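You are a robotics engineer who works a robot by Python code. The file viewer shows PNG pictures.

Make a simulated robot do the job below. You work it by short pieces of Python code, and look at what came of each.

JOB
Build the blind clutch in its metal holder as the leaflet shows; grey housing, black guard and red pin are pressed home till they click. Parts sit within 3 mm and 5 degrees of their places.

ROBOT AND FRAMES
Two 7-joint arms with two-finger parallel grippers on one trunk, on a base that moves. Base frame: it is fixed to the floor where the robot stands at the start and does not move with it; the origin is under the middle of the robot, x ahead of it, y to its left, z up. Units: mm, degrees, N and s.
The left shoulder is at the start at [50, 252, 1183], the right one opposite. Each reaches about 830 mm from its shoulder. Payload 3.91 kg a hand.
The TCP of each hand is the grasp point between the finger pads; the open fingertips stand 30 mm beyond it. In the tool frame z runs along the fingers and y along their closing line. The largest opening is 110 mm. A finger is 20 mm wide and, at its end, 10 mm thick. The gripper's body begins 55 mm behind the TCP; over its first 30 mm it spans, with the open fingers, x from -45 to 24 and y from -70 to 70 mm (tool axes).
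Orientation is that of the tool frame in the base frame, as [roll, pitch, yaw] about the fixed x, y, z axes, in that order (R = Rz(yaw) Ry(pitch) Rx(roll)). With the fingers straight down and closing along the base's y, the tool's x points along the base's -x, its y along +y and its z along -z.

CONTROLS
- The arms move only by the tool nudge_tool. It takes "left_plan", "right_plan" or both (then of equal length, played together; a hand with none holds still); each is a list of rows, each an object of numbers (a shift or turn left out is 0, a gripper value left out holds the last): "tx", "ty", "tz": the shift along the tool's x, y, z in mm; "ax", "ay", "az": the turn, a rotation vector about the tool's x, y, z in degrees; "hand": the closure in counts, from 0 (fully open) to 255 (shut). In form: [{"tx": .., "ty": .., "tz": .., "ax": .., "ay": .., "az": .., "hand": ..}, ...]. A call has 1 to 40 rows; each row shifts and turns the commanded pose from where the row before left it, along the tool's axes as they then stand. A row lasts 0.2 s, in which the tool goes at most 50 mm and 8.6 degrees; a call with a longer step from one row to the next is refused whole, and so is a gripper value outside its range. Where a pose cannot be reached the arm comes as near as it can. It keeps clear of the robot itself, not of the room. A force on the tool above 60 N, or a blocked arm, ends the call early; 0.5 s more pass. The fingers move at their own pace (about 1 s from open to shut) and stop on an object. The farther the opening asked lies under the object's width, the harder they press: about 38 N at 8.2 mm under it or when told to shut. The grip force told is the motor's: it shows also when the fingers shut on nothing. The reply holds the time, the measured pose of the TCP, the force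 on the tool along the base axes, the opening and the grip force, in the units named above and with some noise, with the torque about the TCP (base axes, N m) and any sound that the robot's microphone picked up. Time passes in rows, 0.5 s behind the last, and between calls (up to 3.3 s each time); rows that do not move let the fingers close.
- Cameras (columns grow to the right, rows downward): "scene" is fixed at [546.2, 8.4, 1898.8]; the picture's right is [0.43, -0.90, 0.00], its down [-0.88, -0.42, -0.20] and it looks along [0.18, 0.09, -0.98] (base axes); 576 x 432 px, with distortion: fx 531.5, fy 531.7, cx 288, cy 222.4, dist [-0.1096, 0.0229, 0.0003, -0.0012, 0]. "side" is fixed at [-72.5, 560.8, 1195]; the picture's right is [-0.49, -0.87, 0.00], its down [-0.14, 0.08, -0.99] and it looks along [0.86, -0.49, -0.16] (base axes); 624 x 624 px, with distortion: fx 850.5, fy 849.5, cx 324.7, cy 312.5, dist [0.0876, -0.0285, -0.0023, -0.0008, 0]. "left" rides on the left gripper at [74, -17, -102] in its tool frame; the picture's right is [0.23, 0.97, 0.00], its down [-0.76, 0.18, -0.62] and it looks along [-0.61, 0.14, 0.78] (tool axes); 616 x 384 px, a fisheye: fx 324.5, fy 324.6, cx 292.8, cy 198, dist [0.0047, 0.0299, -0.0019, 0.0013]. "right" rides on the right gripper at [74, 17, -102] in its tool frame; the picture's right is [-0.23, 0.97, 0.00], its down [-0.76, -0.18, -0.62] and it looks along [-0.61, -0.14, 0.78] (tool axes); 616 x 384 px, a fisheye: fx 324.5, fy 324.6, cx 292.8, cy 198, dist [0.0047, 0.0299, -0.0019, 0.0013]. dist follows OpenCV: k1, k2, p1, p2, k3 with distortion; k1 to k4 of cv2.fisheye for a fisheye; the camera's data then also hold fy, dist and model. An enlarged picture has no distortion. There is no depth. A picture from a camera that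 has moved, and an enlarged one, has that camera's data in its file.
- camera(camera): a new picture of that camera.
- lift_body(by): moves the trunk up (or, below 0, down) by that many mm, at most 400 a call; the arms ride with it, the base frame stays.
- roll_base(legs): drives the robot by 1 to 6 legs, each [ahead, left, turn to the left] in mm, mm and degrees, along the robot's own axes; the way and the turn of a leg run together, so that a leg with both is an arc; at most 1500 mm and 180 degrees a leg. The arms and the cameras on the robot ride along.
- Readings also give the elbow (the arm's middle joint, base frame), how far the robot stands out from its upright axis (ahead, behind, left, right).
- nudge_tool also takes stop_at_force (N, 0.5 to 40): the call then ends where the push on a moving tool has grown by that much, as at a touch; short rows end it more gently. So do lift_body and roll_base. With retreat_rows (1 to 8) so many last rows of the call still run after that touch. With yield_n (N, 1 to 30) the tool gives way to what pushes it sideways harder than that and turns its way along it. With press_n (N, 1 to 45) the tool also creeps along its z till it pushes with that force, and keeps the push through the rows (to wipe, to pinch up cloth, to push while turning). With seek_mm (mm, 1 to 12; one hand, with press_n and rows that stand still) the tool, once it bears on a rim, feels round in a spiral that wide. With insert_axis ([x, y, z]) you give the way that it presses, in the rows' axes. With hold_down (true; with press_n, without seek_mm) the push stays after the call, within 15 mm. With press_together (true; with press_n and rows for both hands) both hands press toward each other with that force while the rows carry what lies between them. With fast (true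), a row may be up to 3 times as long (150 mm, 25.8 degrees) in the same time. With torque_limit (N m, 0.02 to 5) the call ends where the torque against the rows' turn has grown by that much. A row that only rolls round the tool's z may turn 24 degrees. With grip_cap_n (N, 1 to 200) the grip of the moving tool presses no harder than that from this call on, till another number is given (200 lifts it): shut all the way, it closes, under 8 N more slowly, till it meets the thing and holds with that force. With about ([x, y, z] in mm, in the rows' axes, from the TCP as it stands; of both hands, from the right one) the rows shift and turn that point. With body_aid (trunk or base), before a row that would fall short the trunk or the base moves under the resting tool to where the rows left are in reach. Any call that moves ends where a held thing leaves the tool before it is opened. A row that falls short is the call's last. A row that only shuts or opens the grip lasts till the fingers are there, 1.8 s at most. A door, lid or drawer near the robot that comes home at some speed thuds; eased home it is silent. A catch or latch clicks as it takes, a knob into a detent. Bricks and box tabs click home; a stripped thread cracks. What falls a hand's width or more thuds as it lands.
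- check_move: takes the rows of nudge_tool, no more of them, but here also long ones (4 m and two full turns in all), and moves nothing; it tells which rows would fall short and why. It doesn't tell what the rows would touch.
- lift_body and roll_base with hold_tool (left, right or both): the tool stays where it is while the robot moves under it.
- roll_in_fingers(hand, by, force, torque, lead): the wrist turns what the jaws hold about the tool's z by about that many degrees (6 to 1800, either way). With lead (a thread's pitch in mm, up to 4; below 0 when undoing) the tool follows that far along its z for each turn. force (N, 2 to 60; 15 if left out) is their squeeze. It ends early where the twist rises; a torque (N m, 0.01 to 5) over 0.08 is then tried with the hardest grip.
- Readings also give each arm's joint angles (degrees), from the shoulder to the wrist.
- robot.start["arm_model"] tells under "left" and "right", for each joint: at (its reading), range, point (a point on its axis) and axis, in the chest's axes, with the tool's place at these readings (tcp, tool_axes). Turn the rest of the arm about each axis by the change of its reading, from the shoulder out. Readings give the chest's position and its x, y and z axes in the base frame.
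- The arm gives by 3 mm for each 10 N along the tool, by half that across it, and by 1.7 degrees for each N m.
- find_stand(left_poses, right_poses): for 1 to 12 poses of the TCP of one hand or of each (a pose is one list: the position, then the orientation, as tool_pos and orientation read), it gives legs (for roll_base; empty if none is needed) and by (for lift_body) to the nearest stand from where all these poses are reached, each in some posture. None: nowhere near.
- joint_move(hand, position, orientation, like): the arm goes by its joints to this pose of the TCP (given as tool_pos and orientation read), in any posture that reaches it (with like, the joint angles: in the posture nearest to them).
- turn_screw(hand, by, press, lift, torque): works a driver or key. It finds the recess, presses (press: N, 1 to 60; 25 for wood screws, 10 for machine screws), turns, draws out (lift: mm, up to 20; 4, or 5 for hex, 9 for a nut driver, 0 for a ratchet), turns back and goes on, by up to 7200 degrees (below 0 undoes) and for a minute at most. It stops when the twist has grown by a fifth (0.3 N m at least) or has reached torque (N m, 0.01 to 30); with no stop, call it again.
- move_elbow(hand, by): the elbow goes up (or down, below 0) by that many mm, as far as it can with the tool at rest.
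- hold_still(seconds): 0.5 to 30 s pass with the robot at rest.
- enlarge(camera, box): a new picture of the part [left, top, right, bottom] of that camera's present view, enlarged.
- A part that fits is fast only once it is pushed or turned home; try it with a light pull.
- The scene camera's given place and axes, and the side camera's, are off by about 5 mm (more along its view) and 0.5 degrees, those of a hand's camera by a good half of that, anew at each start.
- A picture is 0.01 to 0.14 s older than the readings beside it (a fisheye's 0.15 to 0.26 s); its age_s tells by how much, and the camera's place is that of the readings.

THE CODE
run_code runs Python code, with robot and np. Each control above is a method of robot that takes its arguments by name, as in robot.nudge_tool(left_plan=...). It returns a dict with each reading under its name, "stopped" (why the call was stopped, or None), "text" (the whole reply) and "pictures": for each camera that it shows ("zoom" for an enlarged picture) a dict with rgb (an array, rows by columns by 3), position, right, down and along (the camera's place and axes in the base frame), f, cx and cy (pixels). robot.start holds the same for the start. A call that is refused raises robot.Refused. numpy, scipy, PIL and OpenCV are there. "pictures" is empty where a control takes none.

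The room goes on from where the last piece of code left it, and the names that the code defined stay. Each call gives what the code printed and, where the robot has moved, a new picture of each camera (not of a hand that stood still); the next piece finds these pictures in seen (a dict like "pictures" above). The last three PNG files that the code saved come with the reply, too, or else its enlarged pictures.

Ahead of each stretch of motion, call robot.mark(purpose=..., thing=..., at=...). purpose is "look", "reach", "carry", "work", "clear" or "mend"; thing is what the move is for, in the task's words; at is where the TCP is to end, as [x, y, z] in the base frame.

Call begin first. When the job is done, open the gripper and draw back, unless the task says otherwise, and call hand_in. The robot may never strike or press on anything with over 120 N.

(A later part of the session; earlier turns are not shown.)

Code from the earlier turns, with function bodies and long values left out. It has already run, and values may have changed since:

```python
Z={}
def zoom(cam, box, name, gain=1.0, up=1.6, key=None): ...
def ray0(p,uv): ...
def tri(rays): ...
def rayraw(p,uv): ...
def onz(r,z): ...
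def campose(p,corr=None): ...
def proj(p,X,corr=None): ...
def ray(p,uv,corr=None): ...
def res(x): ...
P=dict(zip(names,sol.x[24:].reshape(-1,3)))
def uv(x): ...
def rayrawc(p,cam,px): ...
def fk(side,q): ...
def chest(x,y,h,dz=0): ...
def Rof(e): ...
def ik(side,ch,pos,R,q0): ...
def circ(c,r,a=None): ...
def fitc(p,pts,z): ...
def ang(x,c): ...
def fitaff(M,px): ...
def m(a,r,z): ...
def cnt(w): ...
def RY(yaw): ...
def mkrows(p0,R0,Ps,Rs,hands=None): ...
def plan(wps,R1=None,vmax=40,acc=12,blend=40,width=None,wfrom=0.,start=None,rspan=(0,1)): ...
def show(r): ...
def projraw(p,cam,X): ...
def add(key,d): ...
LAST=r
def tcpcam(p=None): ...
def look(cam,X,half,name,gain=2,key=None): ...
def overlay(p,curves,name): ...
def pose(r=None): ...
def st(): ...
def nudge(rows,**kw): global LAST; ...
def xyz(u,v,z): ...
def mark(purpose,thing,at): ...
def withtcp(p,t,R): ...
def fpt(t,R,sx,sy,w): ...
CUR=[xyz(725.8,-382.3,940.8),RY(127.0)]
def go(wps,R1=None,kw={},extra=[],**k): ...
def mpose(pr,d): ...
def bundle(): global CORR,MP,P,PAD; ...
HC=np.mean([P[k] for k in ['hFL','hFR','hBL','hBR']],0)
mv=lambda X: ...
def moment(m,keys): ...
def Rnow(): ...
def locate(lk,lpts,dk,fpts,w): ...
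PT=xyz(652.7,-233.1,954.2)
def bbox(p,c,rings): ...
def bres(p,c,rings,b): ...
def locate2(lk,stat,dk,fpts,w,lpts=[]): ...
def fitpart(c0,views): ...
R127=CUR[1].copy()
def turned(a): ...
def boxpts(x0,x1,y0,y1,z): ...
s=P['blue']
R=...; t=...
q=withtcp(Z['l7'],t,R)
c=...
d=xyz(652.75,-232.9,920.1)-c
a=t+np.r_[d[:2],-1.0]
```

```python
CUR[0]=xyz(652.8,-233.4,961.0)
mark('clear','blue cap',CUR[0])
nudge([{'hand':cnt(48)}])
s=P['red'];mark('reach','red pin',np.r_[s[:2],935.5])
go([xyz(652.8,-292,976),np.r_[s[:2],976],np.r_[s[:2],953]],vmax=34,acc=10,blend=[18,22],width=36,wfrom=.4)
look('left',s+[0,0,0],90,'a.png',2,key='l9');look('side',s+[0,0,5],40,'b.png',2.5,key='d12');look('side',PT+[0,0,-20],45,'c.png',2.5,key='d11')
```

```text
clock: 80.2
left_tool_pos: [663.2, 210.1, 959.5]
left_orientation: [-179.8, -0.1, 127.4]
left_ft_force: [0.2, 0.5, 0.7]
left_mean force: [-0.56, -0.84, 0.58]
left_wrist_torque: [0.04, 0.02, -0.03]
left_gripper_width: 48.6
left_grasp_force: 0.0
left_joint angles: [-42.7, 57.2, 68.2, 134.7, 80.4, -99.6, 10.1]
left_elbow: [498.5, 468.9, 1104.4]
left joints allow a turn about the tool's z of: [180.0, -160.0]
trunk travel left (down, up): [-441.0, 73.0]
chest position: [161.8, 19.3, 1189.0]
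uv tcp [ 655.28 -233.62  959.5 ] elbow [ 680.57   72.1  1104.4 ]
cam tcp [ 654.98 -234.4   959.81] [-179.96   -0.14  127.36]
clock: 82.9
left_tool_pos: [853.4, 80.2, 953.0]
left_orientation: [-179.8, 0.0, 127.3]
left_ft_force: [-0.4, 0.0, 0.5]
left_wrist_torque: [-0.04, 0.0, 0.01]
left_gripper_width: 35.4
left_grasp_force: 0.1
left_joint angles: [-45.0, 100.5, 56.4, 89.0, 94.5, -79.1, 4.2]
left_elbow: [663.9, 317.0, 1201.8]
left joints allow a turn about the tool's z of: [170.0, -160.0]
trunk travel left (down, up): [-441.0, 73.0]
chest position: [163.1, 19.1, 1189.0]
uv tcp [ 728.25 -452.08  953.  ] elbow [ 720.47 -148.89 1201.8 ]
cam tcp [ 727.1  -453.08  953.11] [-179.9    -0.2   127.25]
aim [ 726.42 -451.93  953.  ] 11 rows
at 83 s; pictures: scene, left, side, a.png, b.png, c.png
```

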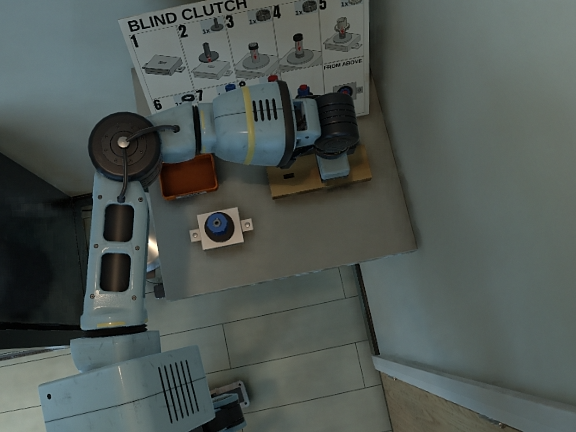

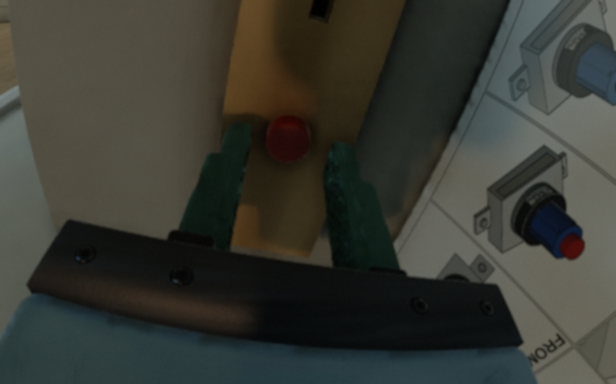

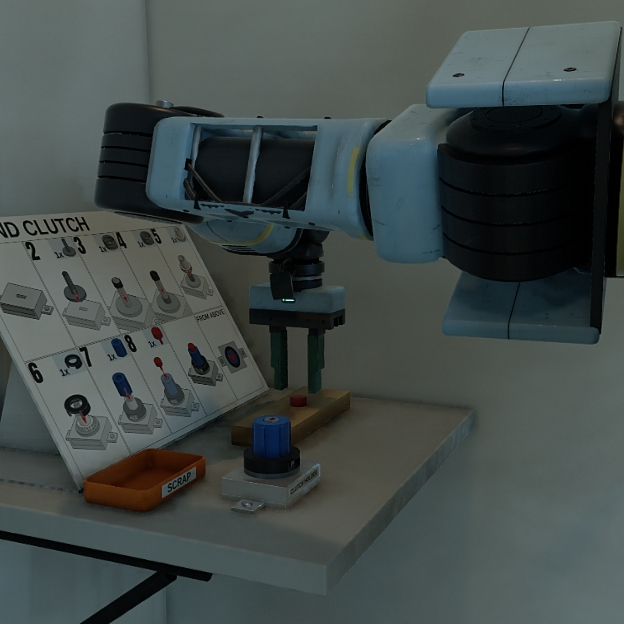

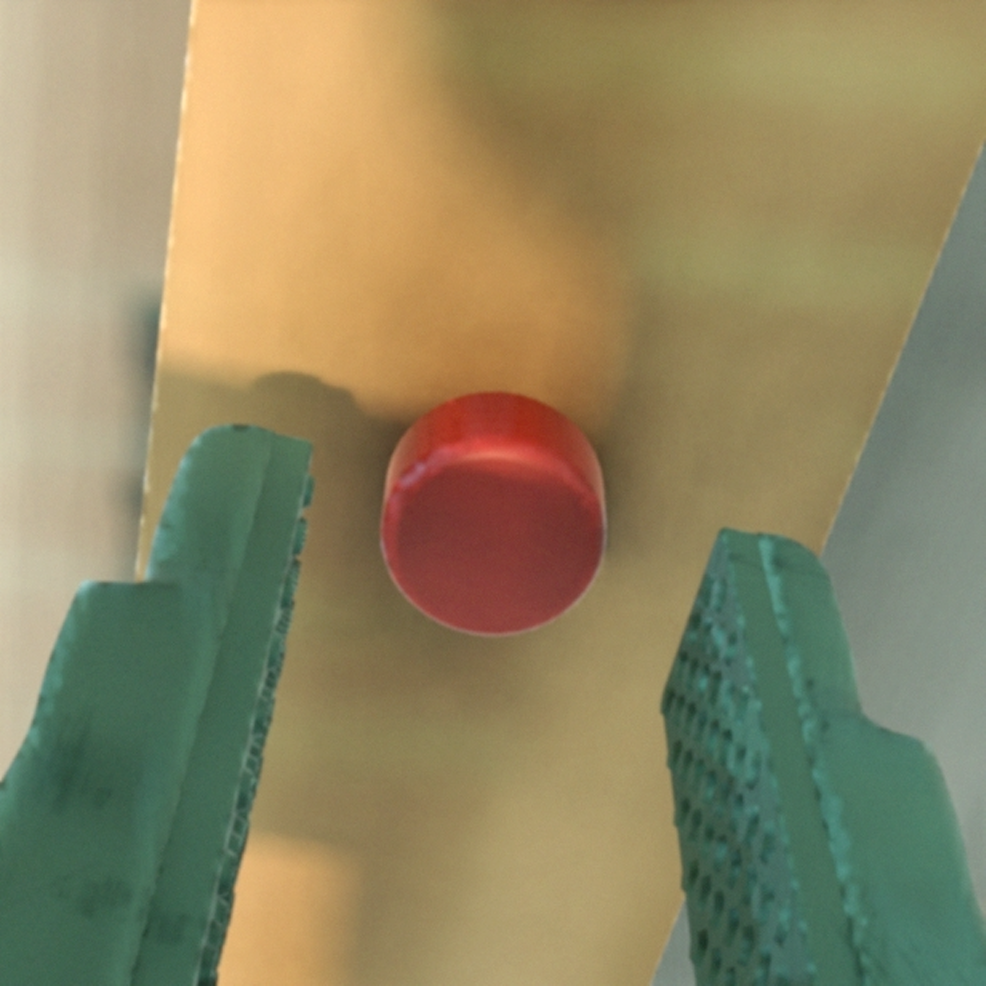

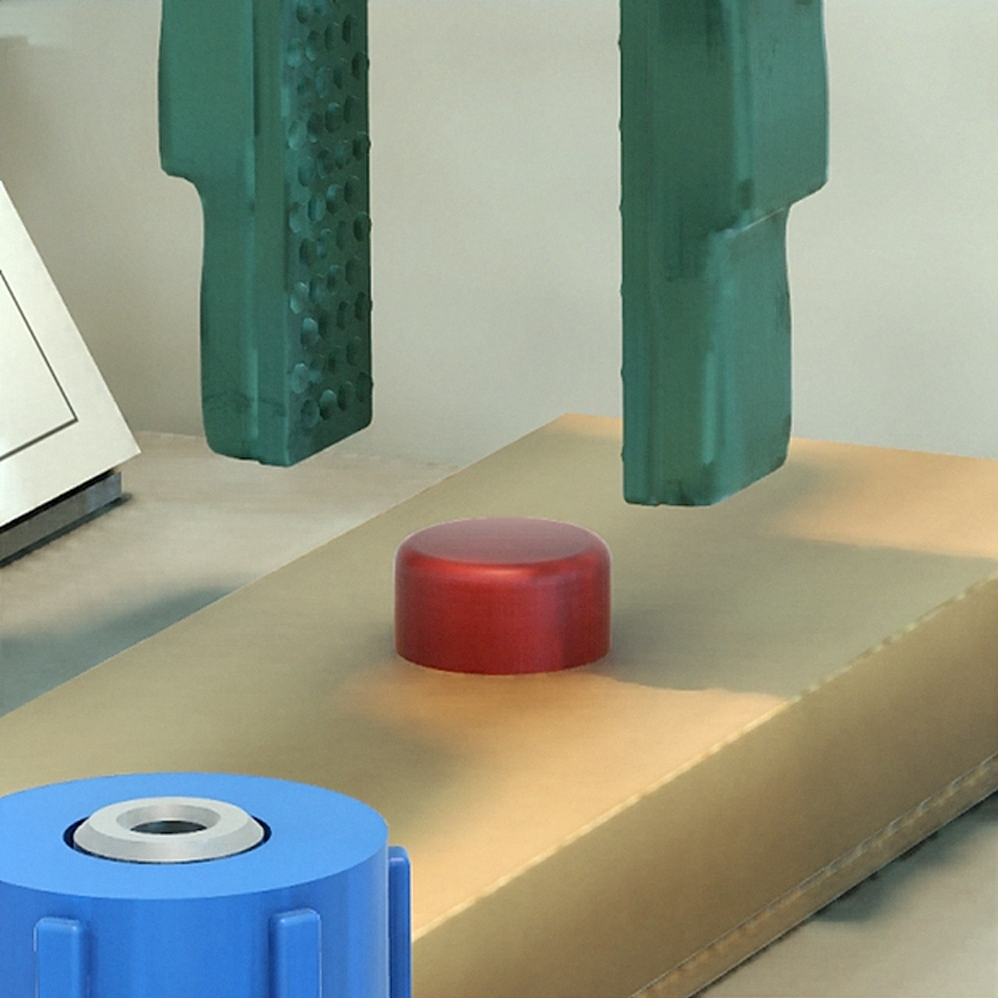

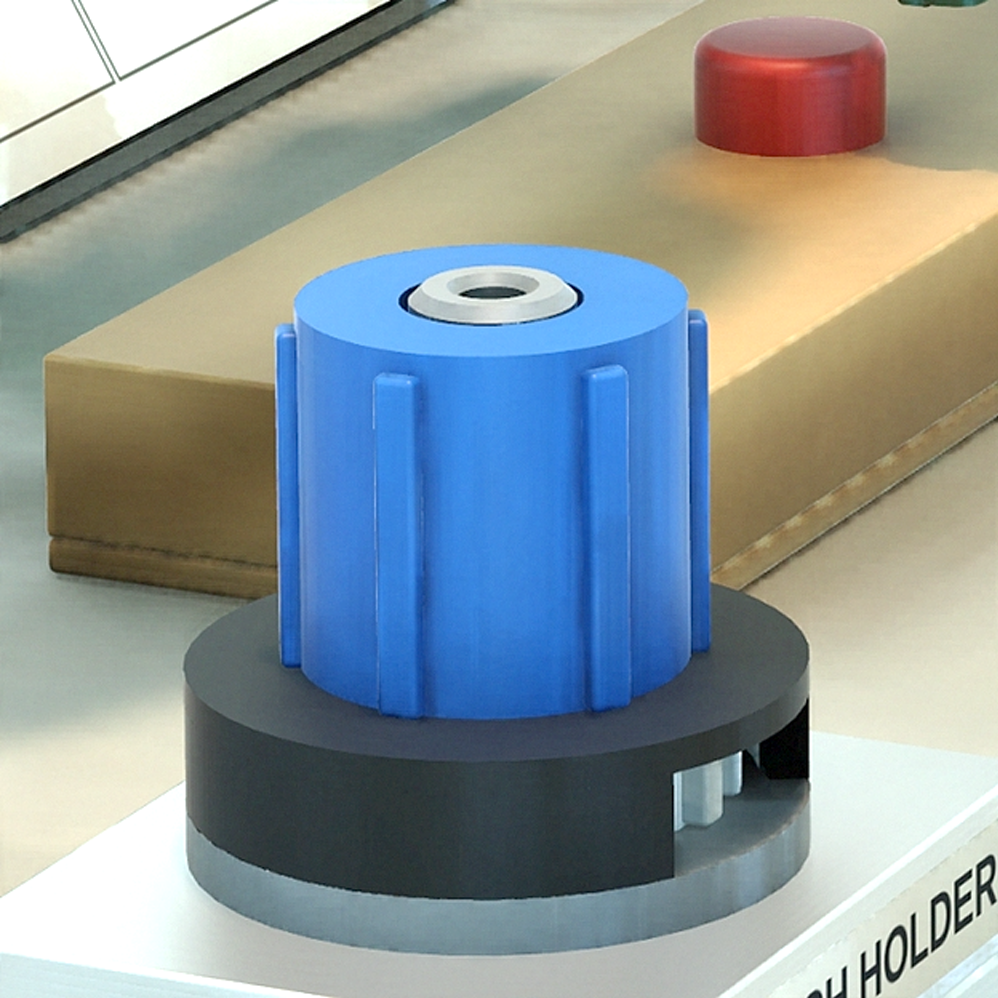

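```python
HEAD=[(0,10.9),(9.5,10.9),(10.55,10.45),(11,9.4)]
b=fitpart(np.r_[P['red'][:2],903.9],[(Z['d12'],HEAD,(395,517,611,674)),(Z['s4'],HEAD,(687,242,776,337))])
t,R=locate2('l9',[(b,HEAD,(380,391,607,636))],'d12',[((289,467),1,1),((373,423),-1,1),((625,503),1,-1)],35.4)
assert np.hypot(*(t-b)[:2])<3
CUR[0]=t
go([np.r_[b[:2],936.0]+xyz(-.2,0,0)],vmax=10,acc=6,extra=[{'hand':255}],kw=dict(grip_cap_n=200))
if 18<LAST['left_gripper_width']<23:
    mark('carry','red pin',np.r_[PT[:2],986])
    h=np.r_[PT[:2],0]
    go([CUR[0]+[0,0,62],h+xyz(12,-40,1015),h+[0,0,1015],h+[0,0,1009]],vmax=30,acc=6,blend=[32,25,6])
    look('left',PT+[0,0,12],80,'a.png',2,key='l7');look('side',PT+[0,0,10],40,'b.png',2.5,key='d10')
```

```text
part [ 726.97 -452.77  904.14] res [-0.05 -0.8  -0.16  0.74  0.16  0.59  0.15 -0.16]
tcp [ 727.13 -451.63  953.45] aim [ 726.42 -451.93  953.  ] res [ 3.26  0.45 -0.86 -2.13 -1.25  0.47 -0.48  0.19 -0.93  0.69 -1.52  0.64  0.59]
clock: 84.3
left_tool_pos: [853.5, 80.3, 934.7]
left_orientation: [-179.8, -0.1, 127.3]
left_ft_force: [0.0, -0.3, -0.2]
left_wrist_torque: [0.03, 0.0, 0.0]
left_gripper_width: 20.2
left_grasp_force: 38.0
left_joint angles: [-46.7, 101.0, 54.9, 88.5, 94.6, -76.0, 4.1]
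left_elbow: [667.6, 313.2, 1197.4]
left joints allow a turn about the tool's z of: [170.0, -160.0]
trunk travel left (down, up): [-441.0, 73.0]
chest position: [163.1, 19.1, 1189.0]
uv tcp [ 728.39 -452.06  934.7 ] elbow [ 721.12 -154.16 1197.4 ]
cam tcp [ 726.7  -452.93  933.47] [-179.84   -0.14  127.28]
aim [ 726.77 -452.77  936.  ] 5 rows
clock: 87.6
left_tool_pos: [661.7, 210.0, 1007.7]
left_orientation: [-179.8, -0.1, 127.3]
left_ft_force: [1.0, -0.4, -1.1]
left_wrist_torque: [0.03, 0.01, 0.02]
left_gripper_width: 20.2
left_grasp_force: 37.8
left_joint angles: [-44.1, 59.3, 78.5, 135.1, 88.2, -105.1, 11.9]
left_elbow: [508.6, 464.6, 1119.9]
left joints allow a turn about the tool's z of: [180.0, -160.0]
trunk travel left (down, up): [-441.0, 73.0]
chest position: [162.7, 18.7, 1190.7]
uv tcp [ 654.03 -232.79 1007.7 ] elbow [ 686.01   62.57 1119.9 ]
cam tcp [ 654.65 -234.61 1007.72] [-179.82   -0.02  127.4 ]
aim [ 652.7 -233.1 1009. ] 15 rows
at 88 s; pictures: scene, left, side, a.png, b.png
```

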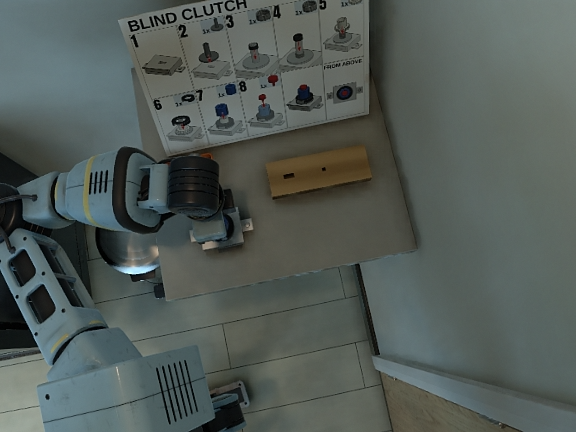

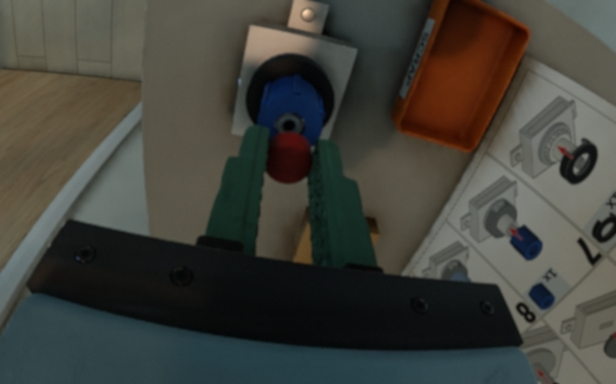

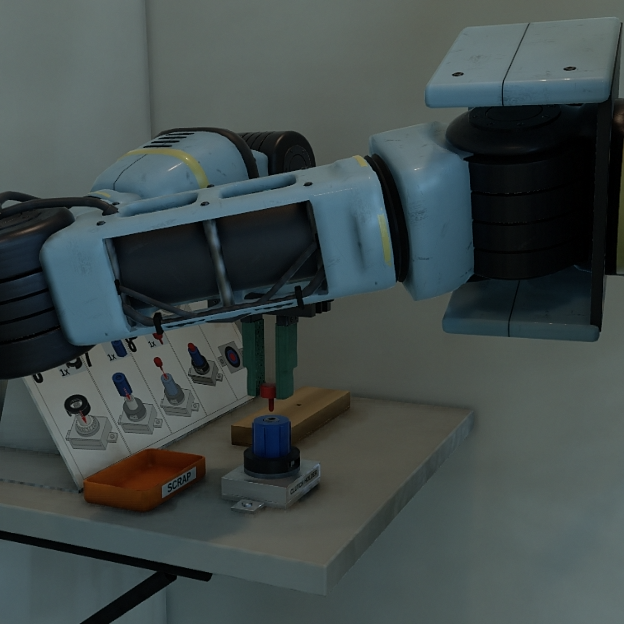

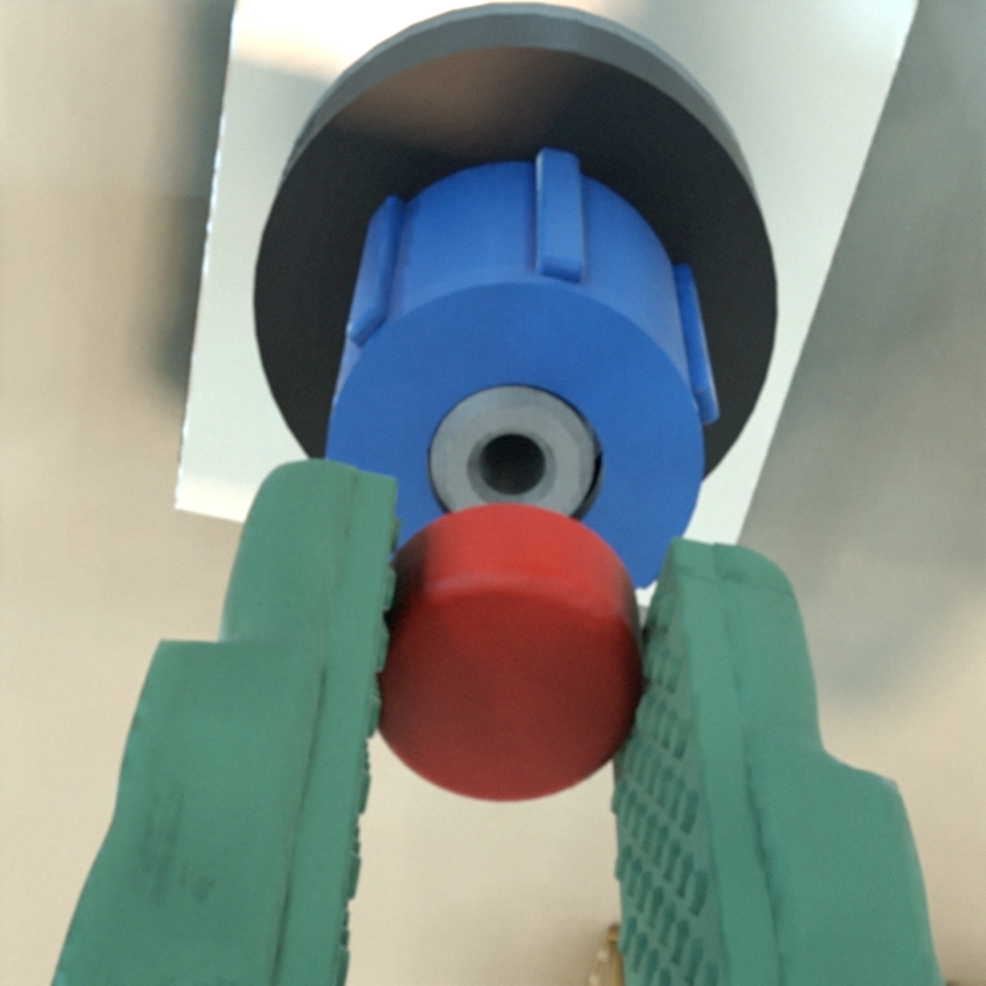

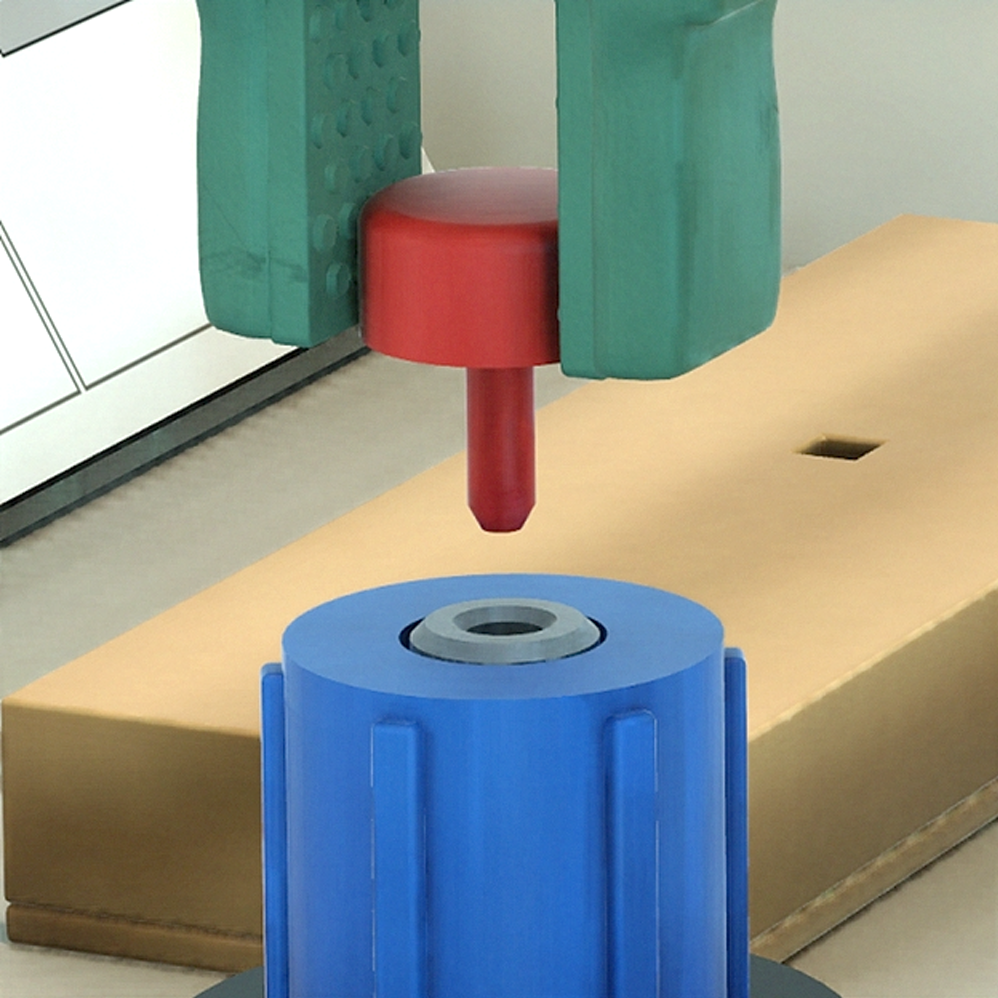

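```python
t,R=locate2('l7',[(PT,[(-34.1,27.9)],(253,46,778,None)),(PT,[(0,4.2)],(466,425,556,None))],'d10',[((311,347),1,1),((563,375),1,-1)],20.2,[(P['hFR'],(175,508))])
q=withtcp(Z['l7'],t,R)
c=fitpart(t-[0,0,32],[(q,HEAD,(None,502,642,802)),(Z['d10'],HEAD,(359,167,None,368)),(Z['d10'],[(-13,2.7)],(468,None,536,None))])
d=PT-c;print('offset',uv(d),'in hand',uv(c-t),bbox(Z['d10'],PT,[(0,4.2)]),bbox(Z['d10'],c,[(-16,1.7)]))
assert np.hypot(*d[:2])<2.5
CUR[0]=t
a=t+np.r_[d[:2],-4.0]
go([a,t+d-[0,0,.5]],vmax=4,acc=2.5,blend=.5,kw=dict(stop_at_force=6))
look('left',PT+[0,0,0],80,'a.png',2,key='l8');look('side',PT+[0,0,0],40,'b.png',2.5,key='d11')
```

```text
tcp [ 653.49 -234.11 1007.67] aim [ 652.7 -233.1 1009. ] res [-4.95  0.04 -0.13 -3.93  4.   -1.81 -4.03  2.02  5.79 -1.65  5.74 -1.67 -0.64 -1.26 -0.06]
part [ 653.64 -235.06  977.27] res [-0.73  6.02 -1.06  2.85 -0.28 -0.49  1.57  1.9 ]
offset [ -0.94   1.96 -23.07] in hand [  0.15  -0.94 -30.4 ] [451.36 606.32 557.72 636.68] [482.67 521.45 525.66 533.35]
clock: 89.7
left_tool_pos: [661.0, 210.0, 988.7]
left_orientation: [179.6, 0.1, 127.3]
left_ft_force: [2.3, 1.3, -2.2]
left_wrist_torque: [0.04, -0.05, 0.01]
left_gripper_width: 20.2
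left_grasp_force: 37.7
left_joint angles: [-44.6, 58.1, 75.0, 135.9, 84.8, -102.3, 11.6]
left_elbow: [504.7, 468.2, 1119.7]
left joints allow a turn about the tool's z of: [180.0, -160.0]
trunk travel left (down, up): [-442.0, 73.0]
chest position: [163.0, 18.9, 1190.7]
stopped in row 8 (left hand): the force on the tool changed by as much as was asked; the commanded pose now lies on the row's line, as far along as the tool got
uv tcp [ 653.47 -232.37  988.7 ] elbow [ 685.08   67.79 1119.7 ]
cam tcp [ 652.3  -232.77  988.71] [179.75   0.11 127.37]
aim [ 652.55 -232.16  984.1 ] 8 rows
at 90 s; pictures: scene, left, side, a.png, b.png
```

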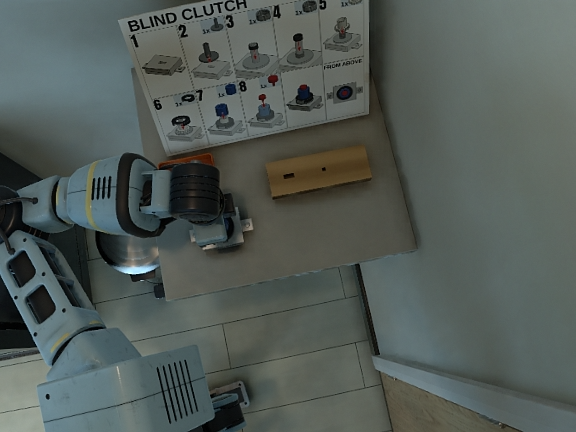

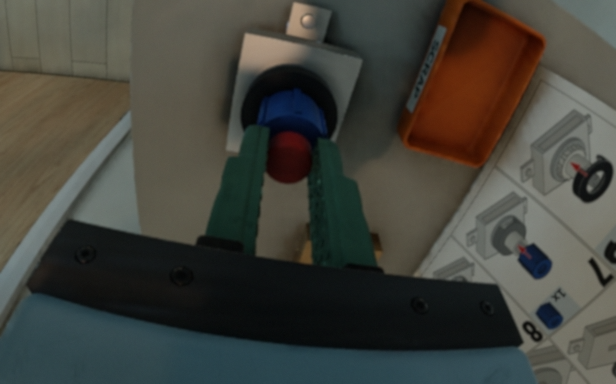

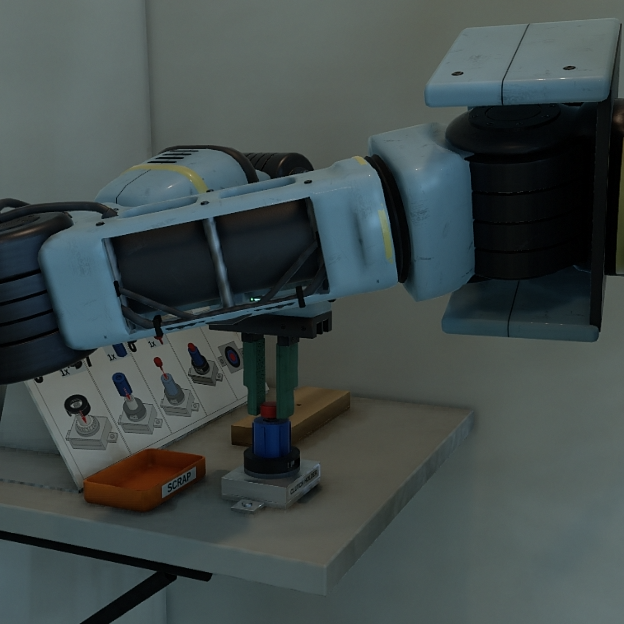

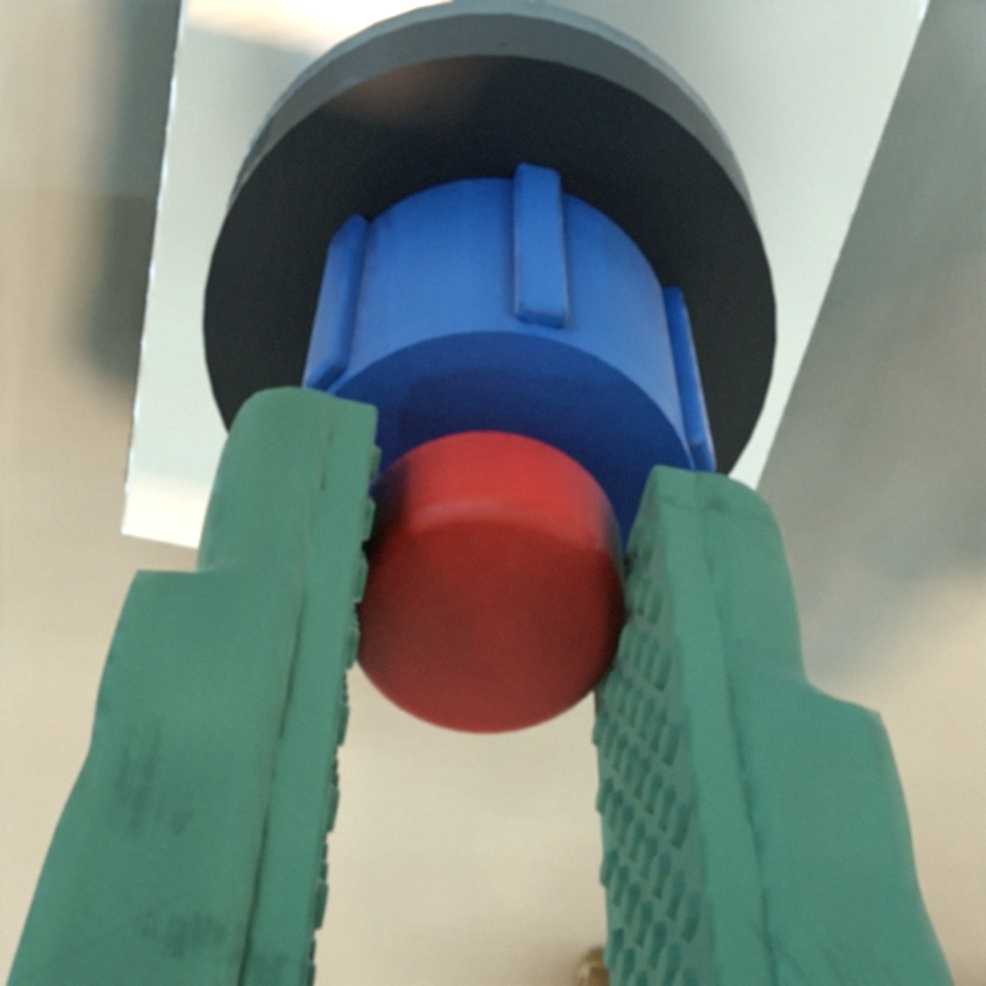

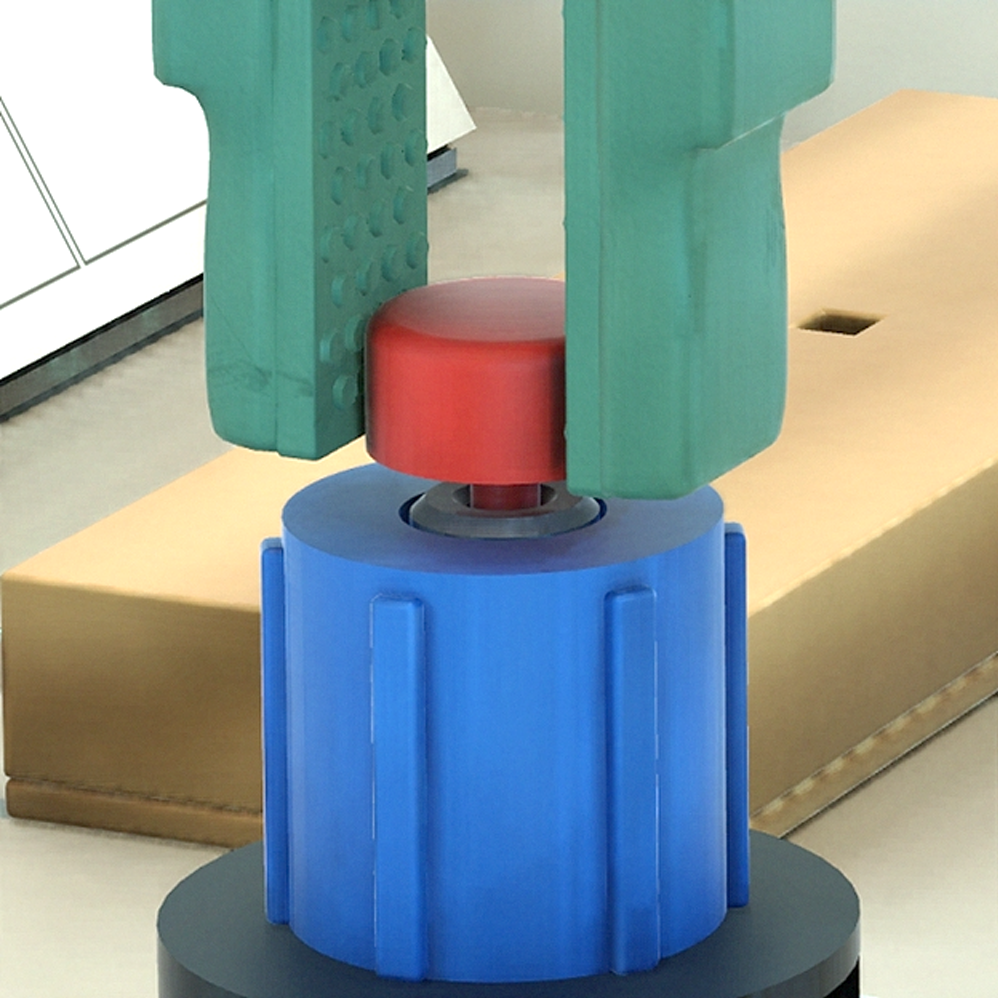

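```python
mark('work','red pin',np.r_[PT[:2],984.6])
r=nudge([{'tz':2,'ty':.35}]+[{'tz':2}]*5,stop_at_force=32)
look('side',PT+[0,0,0],40,'b.png',2.5,key='d11')
```

```text
clock: 91.2
left_tool_pos: [659.4, 209.6, 984.7]
left_orientation: [179.4, 0.6, 127.4]
left_ft_force: [3.4, 1.6, 17.8]
left_wrist_torque: [0.04, -0.13, 0.02]
left_gripper_width: 20.2
left_grasp_force: 38.1
left_joint angles: [-44.7, 57.7, 74.0, 136.0, 83.7, -101.3, 11.2]
left_elbow: [498.3, 467.6, 1115.6]
left joints allow a turn about the tool's z of: [180.0, -160.0]
trunk travel left (down, up): [-442.0, 73.0]
chest position: [160.7, 18.9, 1191.3]
heard: snap
uv tcp [ 651.96 -231.72  984.7 ] elbow [ 679.62   71.19 1115.6 ]
cam tcp [ 651.69 -231.18  984.56] [179.4    0.44 127.36]
at 91 s; pictures: scene, left, side, b.png
```

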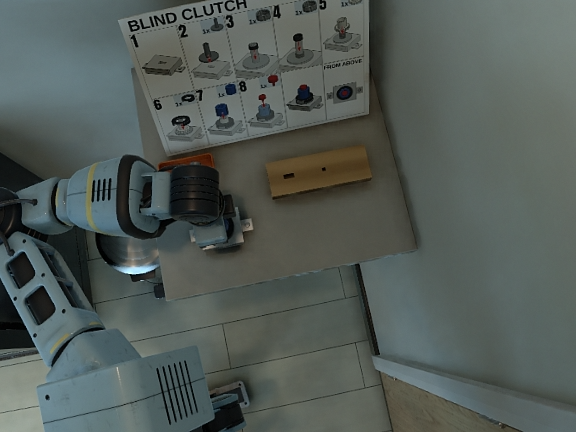

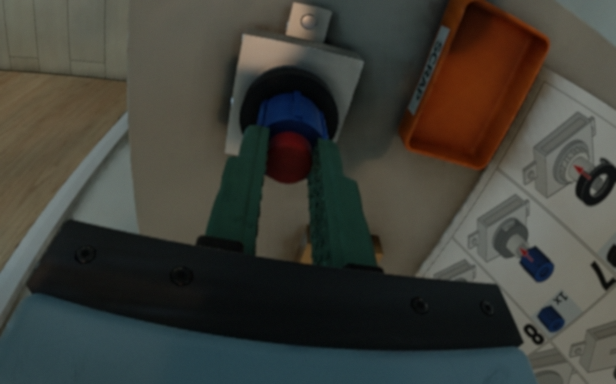

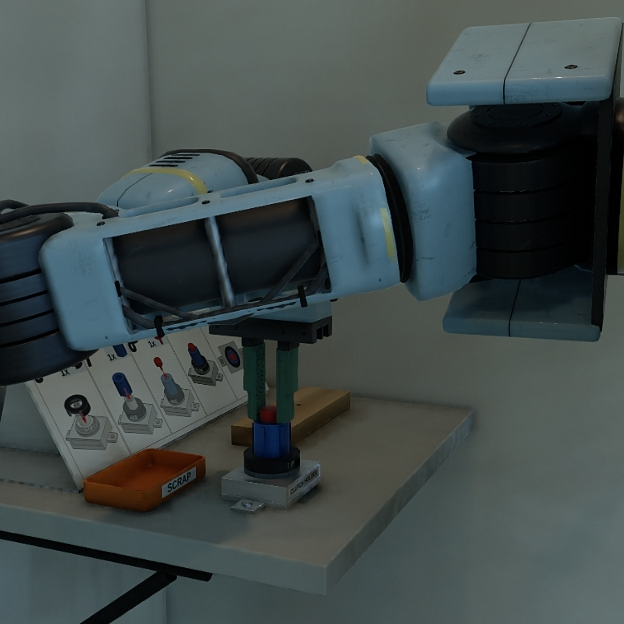

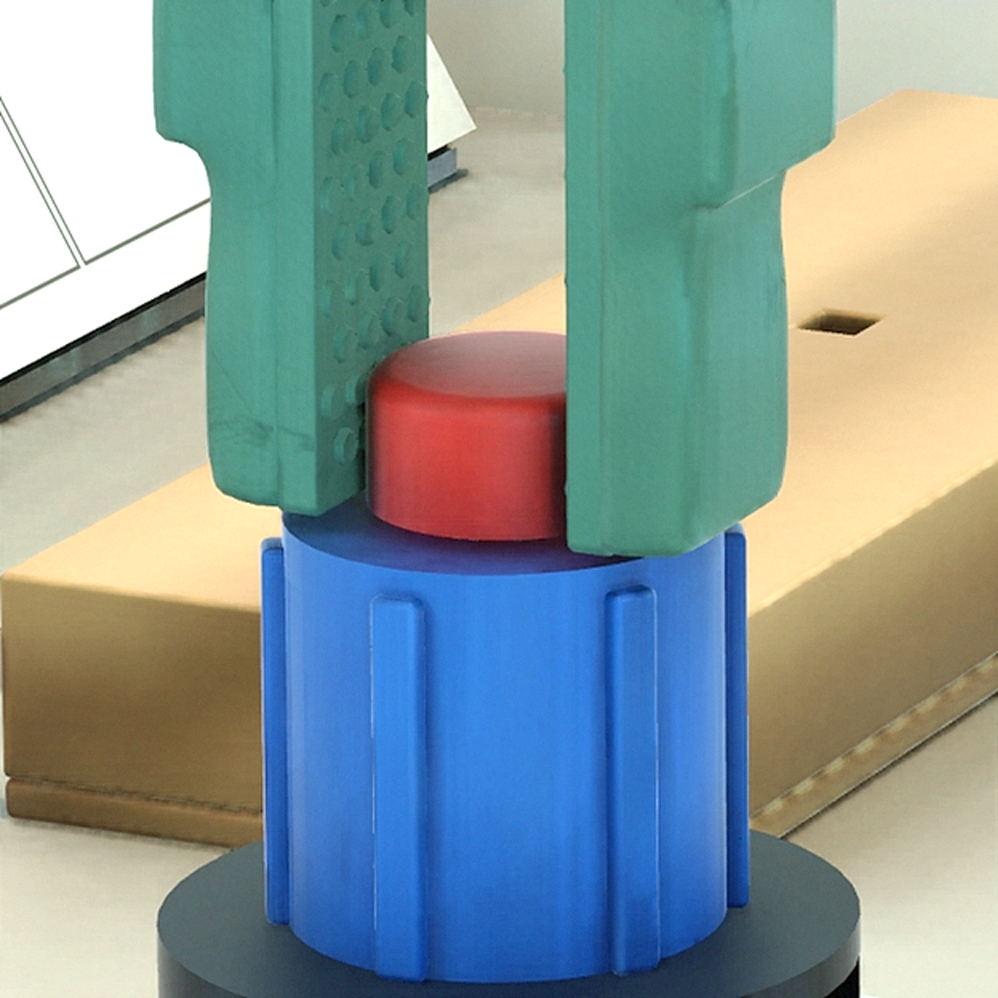

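```python
r=nudge([{'tz':-3.4},{'tz':-3.4},{'tz':-1.7},{},{}])
look('side',PT+[0,0,0],40,'b.png',2.5,key='d11');print(bbox(Z['d11'],PT,HEAD))
```

```text
clock: 92.3
left_tool_pos: [659.7, 209.7, 984.8]
left_orientation: [179.6, 0.3, 127.3]
left_ft_force: [4.1, -0.7, -5.4]
left_mean force: [3.72, -0.44, -5.11]
left_wrist_torque: [-0.01, -0.13, -0.02]
left_gripper_width: 20.2
left_grasp_force: 38.6
left_joint angles: [-44.5, 57.7, 74.2, 136.0, 84.2, -101.7, 11.2]
left_elbow: [498.3, 467.6, 1115.6]
left joints allow a turn about the tool's z of: [180.0, -160.0]
trunk travel left (down, up): [-442.0, 73.0]
chest position: [162.1, 19.8, 1190.5]
uv tcp [ 652.26 -231.82  984.8 ] elbow [ 679.62   71.19 1115.6 ]
cam tcp [ 651.85 -232.84  985.01] [179.77   0.19 127.27]
[364.77 329.88 642.74 536.83]
at 92 s; pictures: scene, side, b.png
```

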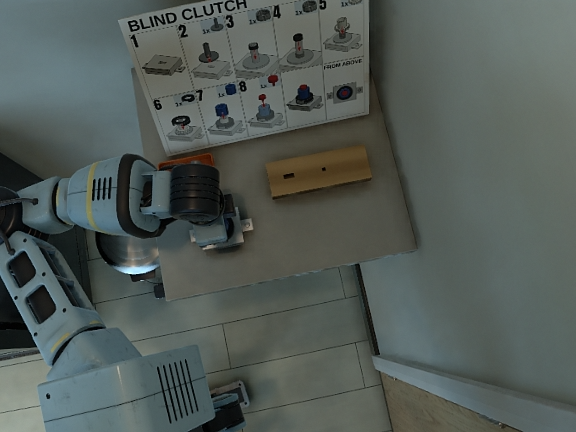

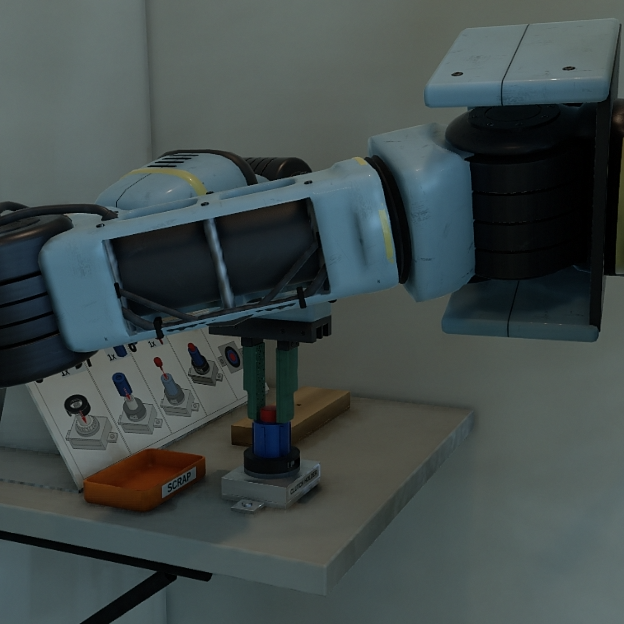

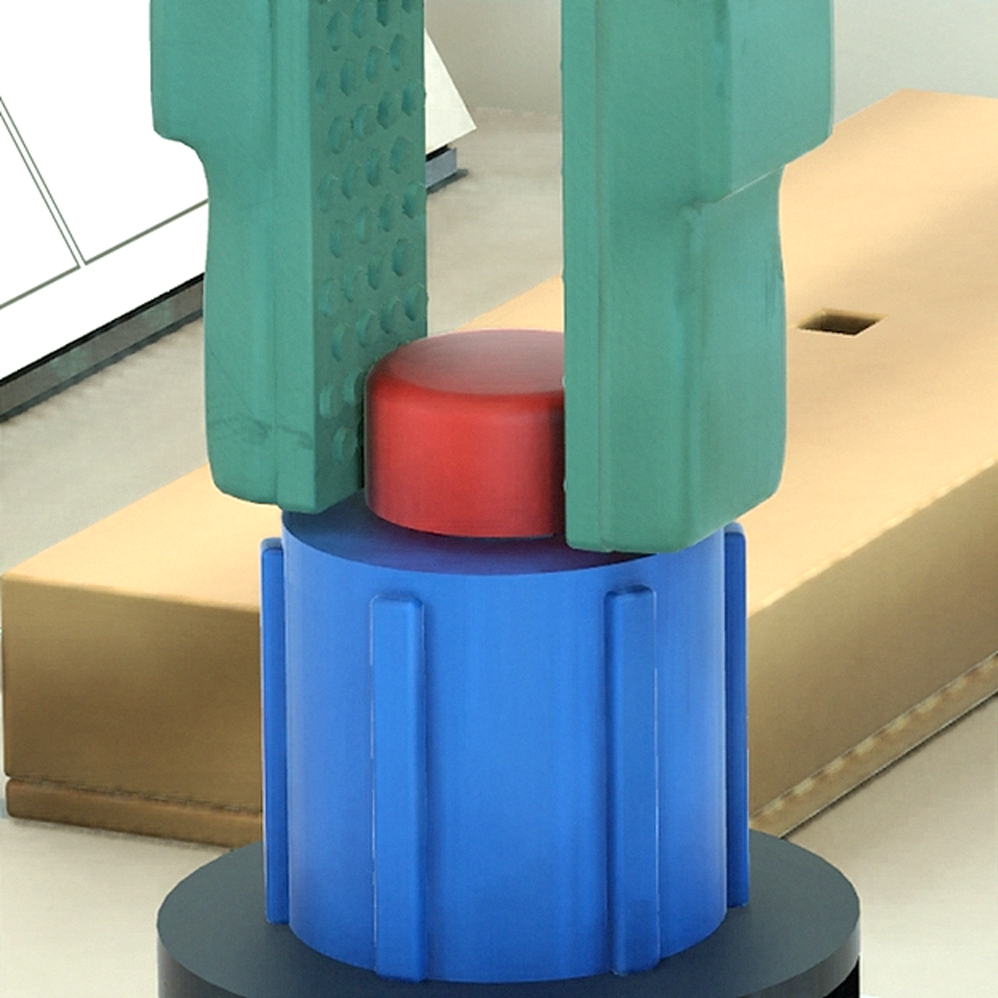

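```python
CUR[0]=xyz(652.4,-232.2,985)
e=xyz(650,-390,1070);mark('clear','red pin',e)
nudge([{'hand':cnt(40)}])
go([CUR[0]+[0,0,40],e],vmax=32,acc=10,blend=28,width=110)
look('side',PT+[0,0,-22],50,'a.png',2.5,key='dF');look('scene',HC+[0,0,30],36,'b.png',2,key='sF')
print('pin',bbox(Z['dF'],PT,HEAD),'cap',bbox(Z['dF'],PT-[0,0,34.1],[(0,17.4),(33.1,17.4)]),'guard',bbox(Z['dF'],PT-[0,0,47],[(0,27.9),(12.9,27.9)]))
print('window edge',proj(Z['dF'],circ(PT-[0,0,47],27.9,[145,150,155])),'ribs',proj(Z['dF'],circ(PT-[0,0,20],19,[85,90,95,150])))
```

```text
clock: 93.8
left_tool_pos: [659.5, 209.5, 984.9]
left_orientation: [179.6, 0.4, 127.3]
left_ft_force: [-0.3, 0.8, -1.0]
left_mean force: [0.04, 0.4, -0.11]
left_wrist_torque: [0.02, -0.01, 0.0]
left_gripper_width: 40.3
left_grasp_force: 0.0
left_joint angles: [-44.4, 57.7, 74.4, 136.1, 84.1, -101.8, 11.3]
left_elbow: [499.4, 468.3, 1112.5]
left joints allow a turn about the tool's z of: [180.0, -160.0]
trunk travel left (down, up): [-440.0, 74.0]
chest position: [162.5, 19.5, 1189.7]
uv tcp [ 651.97 -231.86  984.9 ] elbow [ 680.92   71.08 1112.5 ]
cam tcp [ 651.54 -232.33  984.96] [179.54   0.32 127.25]
clock: 96.1
left_tool_pos: [752.9, 82.8, 1070.5]
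left_orientation: [179.9, -0.2, 127.3]
left_ft_force: [1.0, -0.6, 0.3]
left_wrist_torque: [0.0, -0.01, 0.01]
left_gripper_width: 109.9
left_grasp_force: 0.0
left_joint angles: [-38.6, 91.4, 74.2, 112.3, 95.9, -102.6, 20.7]
left_elbow: [640.9, 361.1, 1194.3]
left joints allow a turn about the tool's z of: [190.0, -150.0]
trunk travel left (down, up): [-440.0, 74.0]
chest position: [162.5, 19.5, 1189.7]
uv tcp [ 649.77 -389.25 1070.5 ] elbow [ 728.82  -99.86 1194.3 ]
cam tcp [ 649.65 -390.5  1071.8 ] [-179.98   -0.3   127.34]
aim [ 650. -390. 1070.] 10 rows
pin [381.31 154.36 603.73 319.95] cap [316.66 248.23 672.26 677.35] guard [215.32 531.27 778.55 841.66]
window edge [[634.43 826.56]
 [655.83 821.64]
 [675.93 816.13]] ribs [[392.02 536.04]
 [406.82 538.37]
 [422.33 540.28]
 [602.22 531.1 ]]
at 96 s; pictures: scene, left, side, a.png, b.png
```

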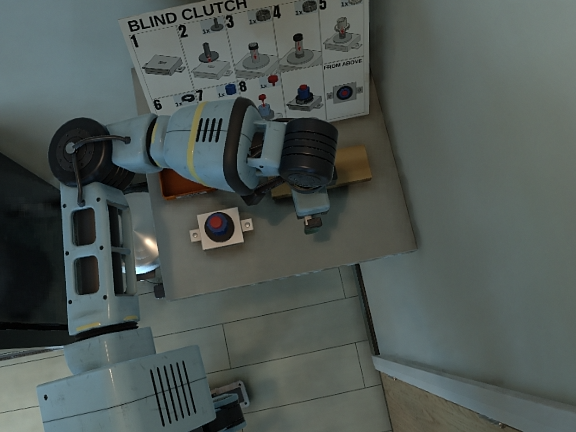

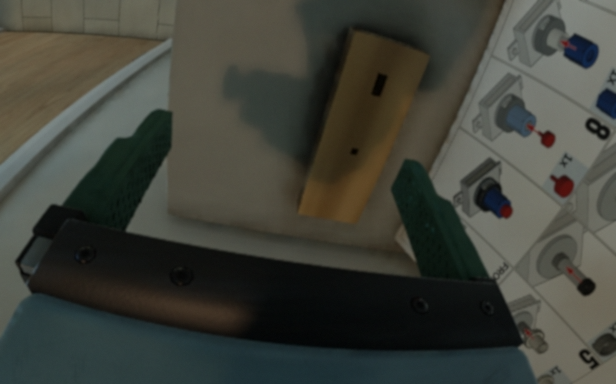

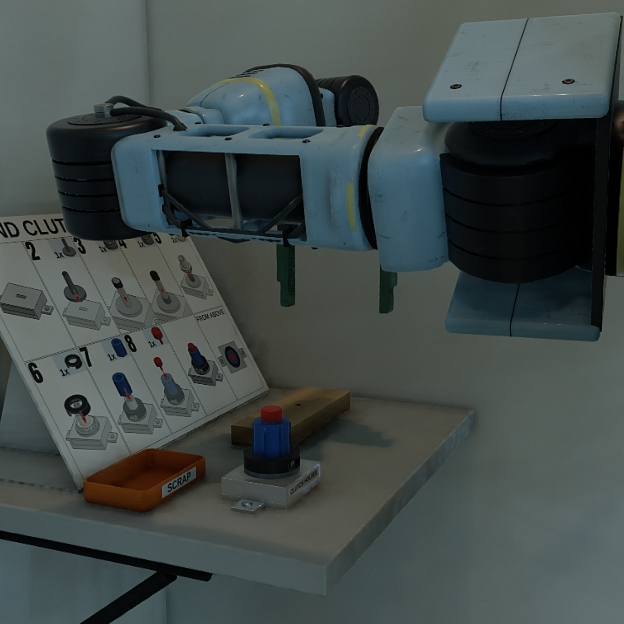

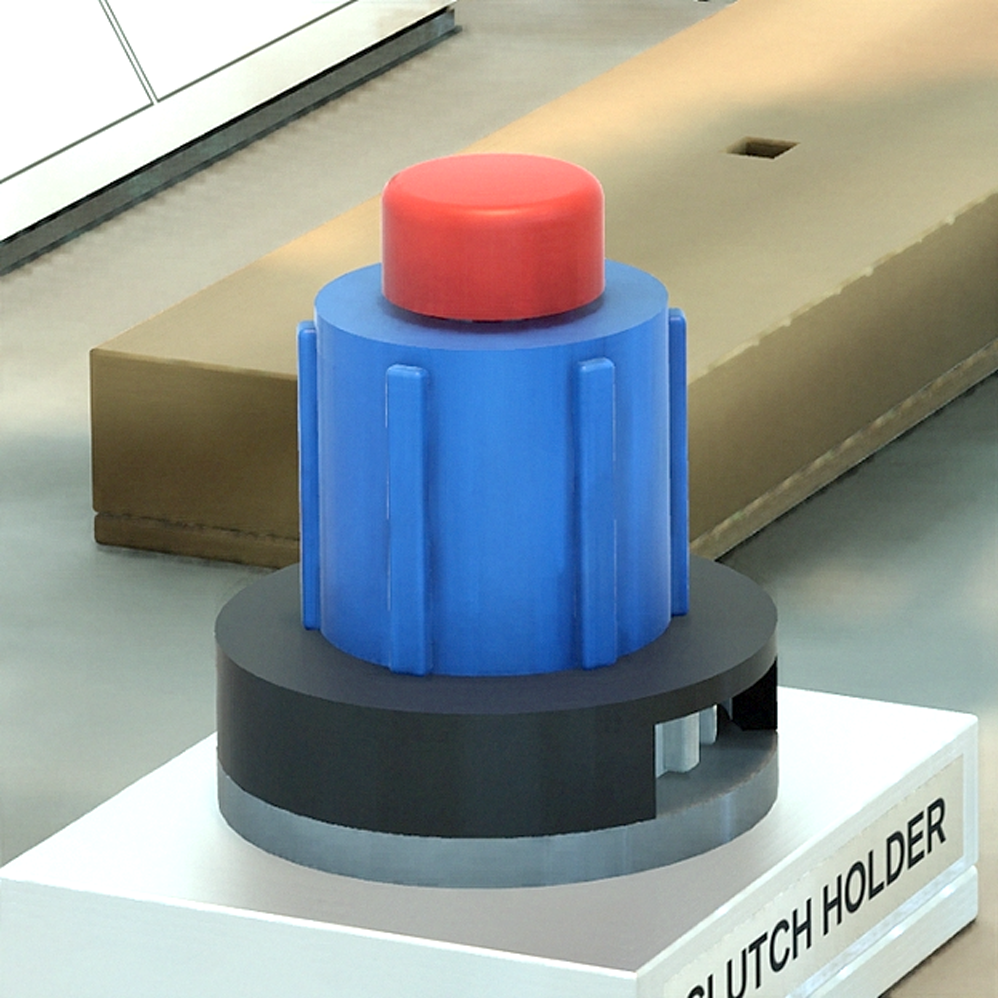

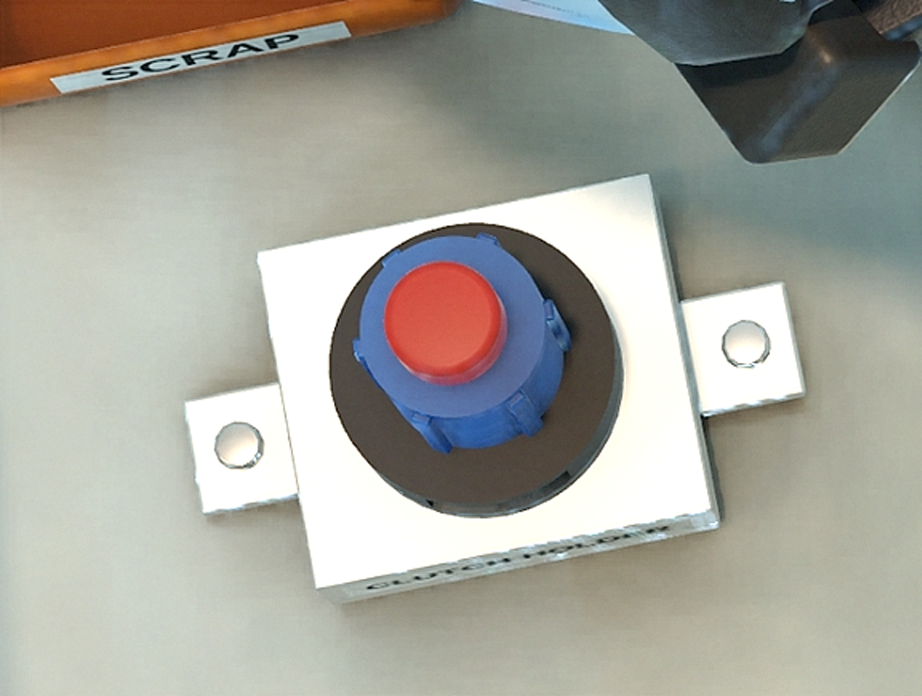

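Request:
hand_in()

```text
Handed in.
```

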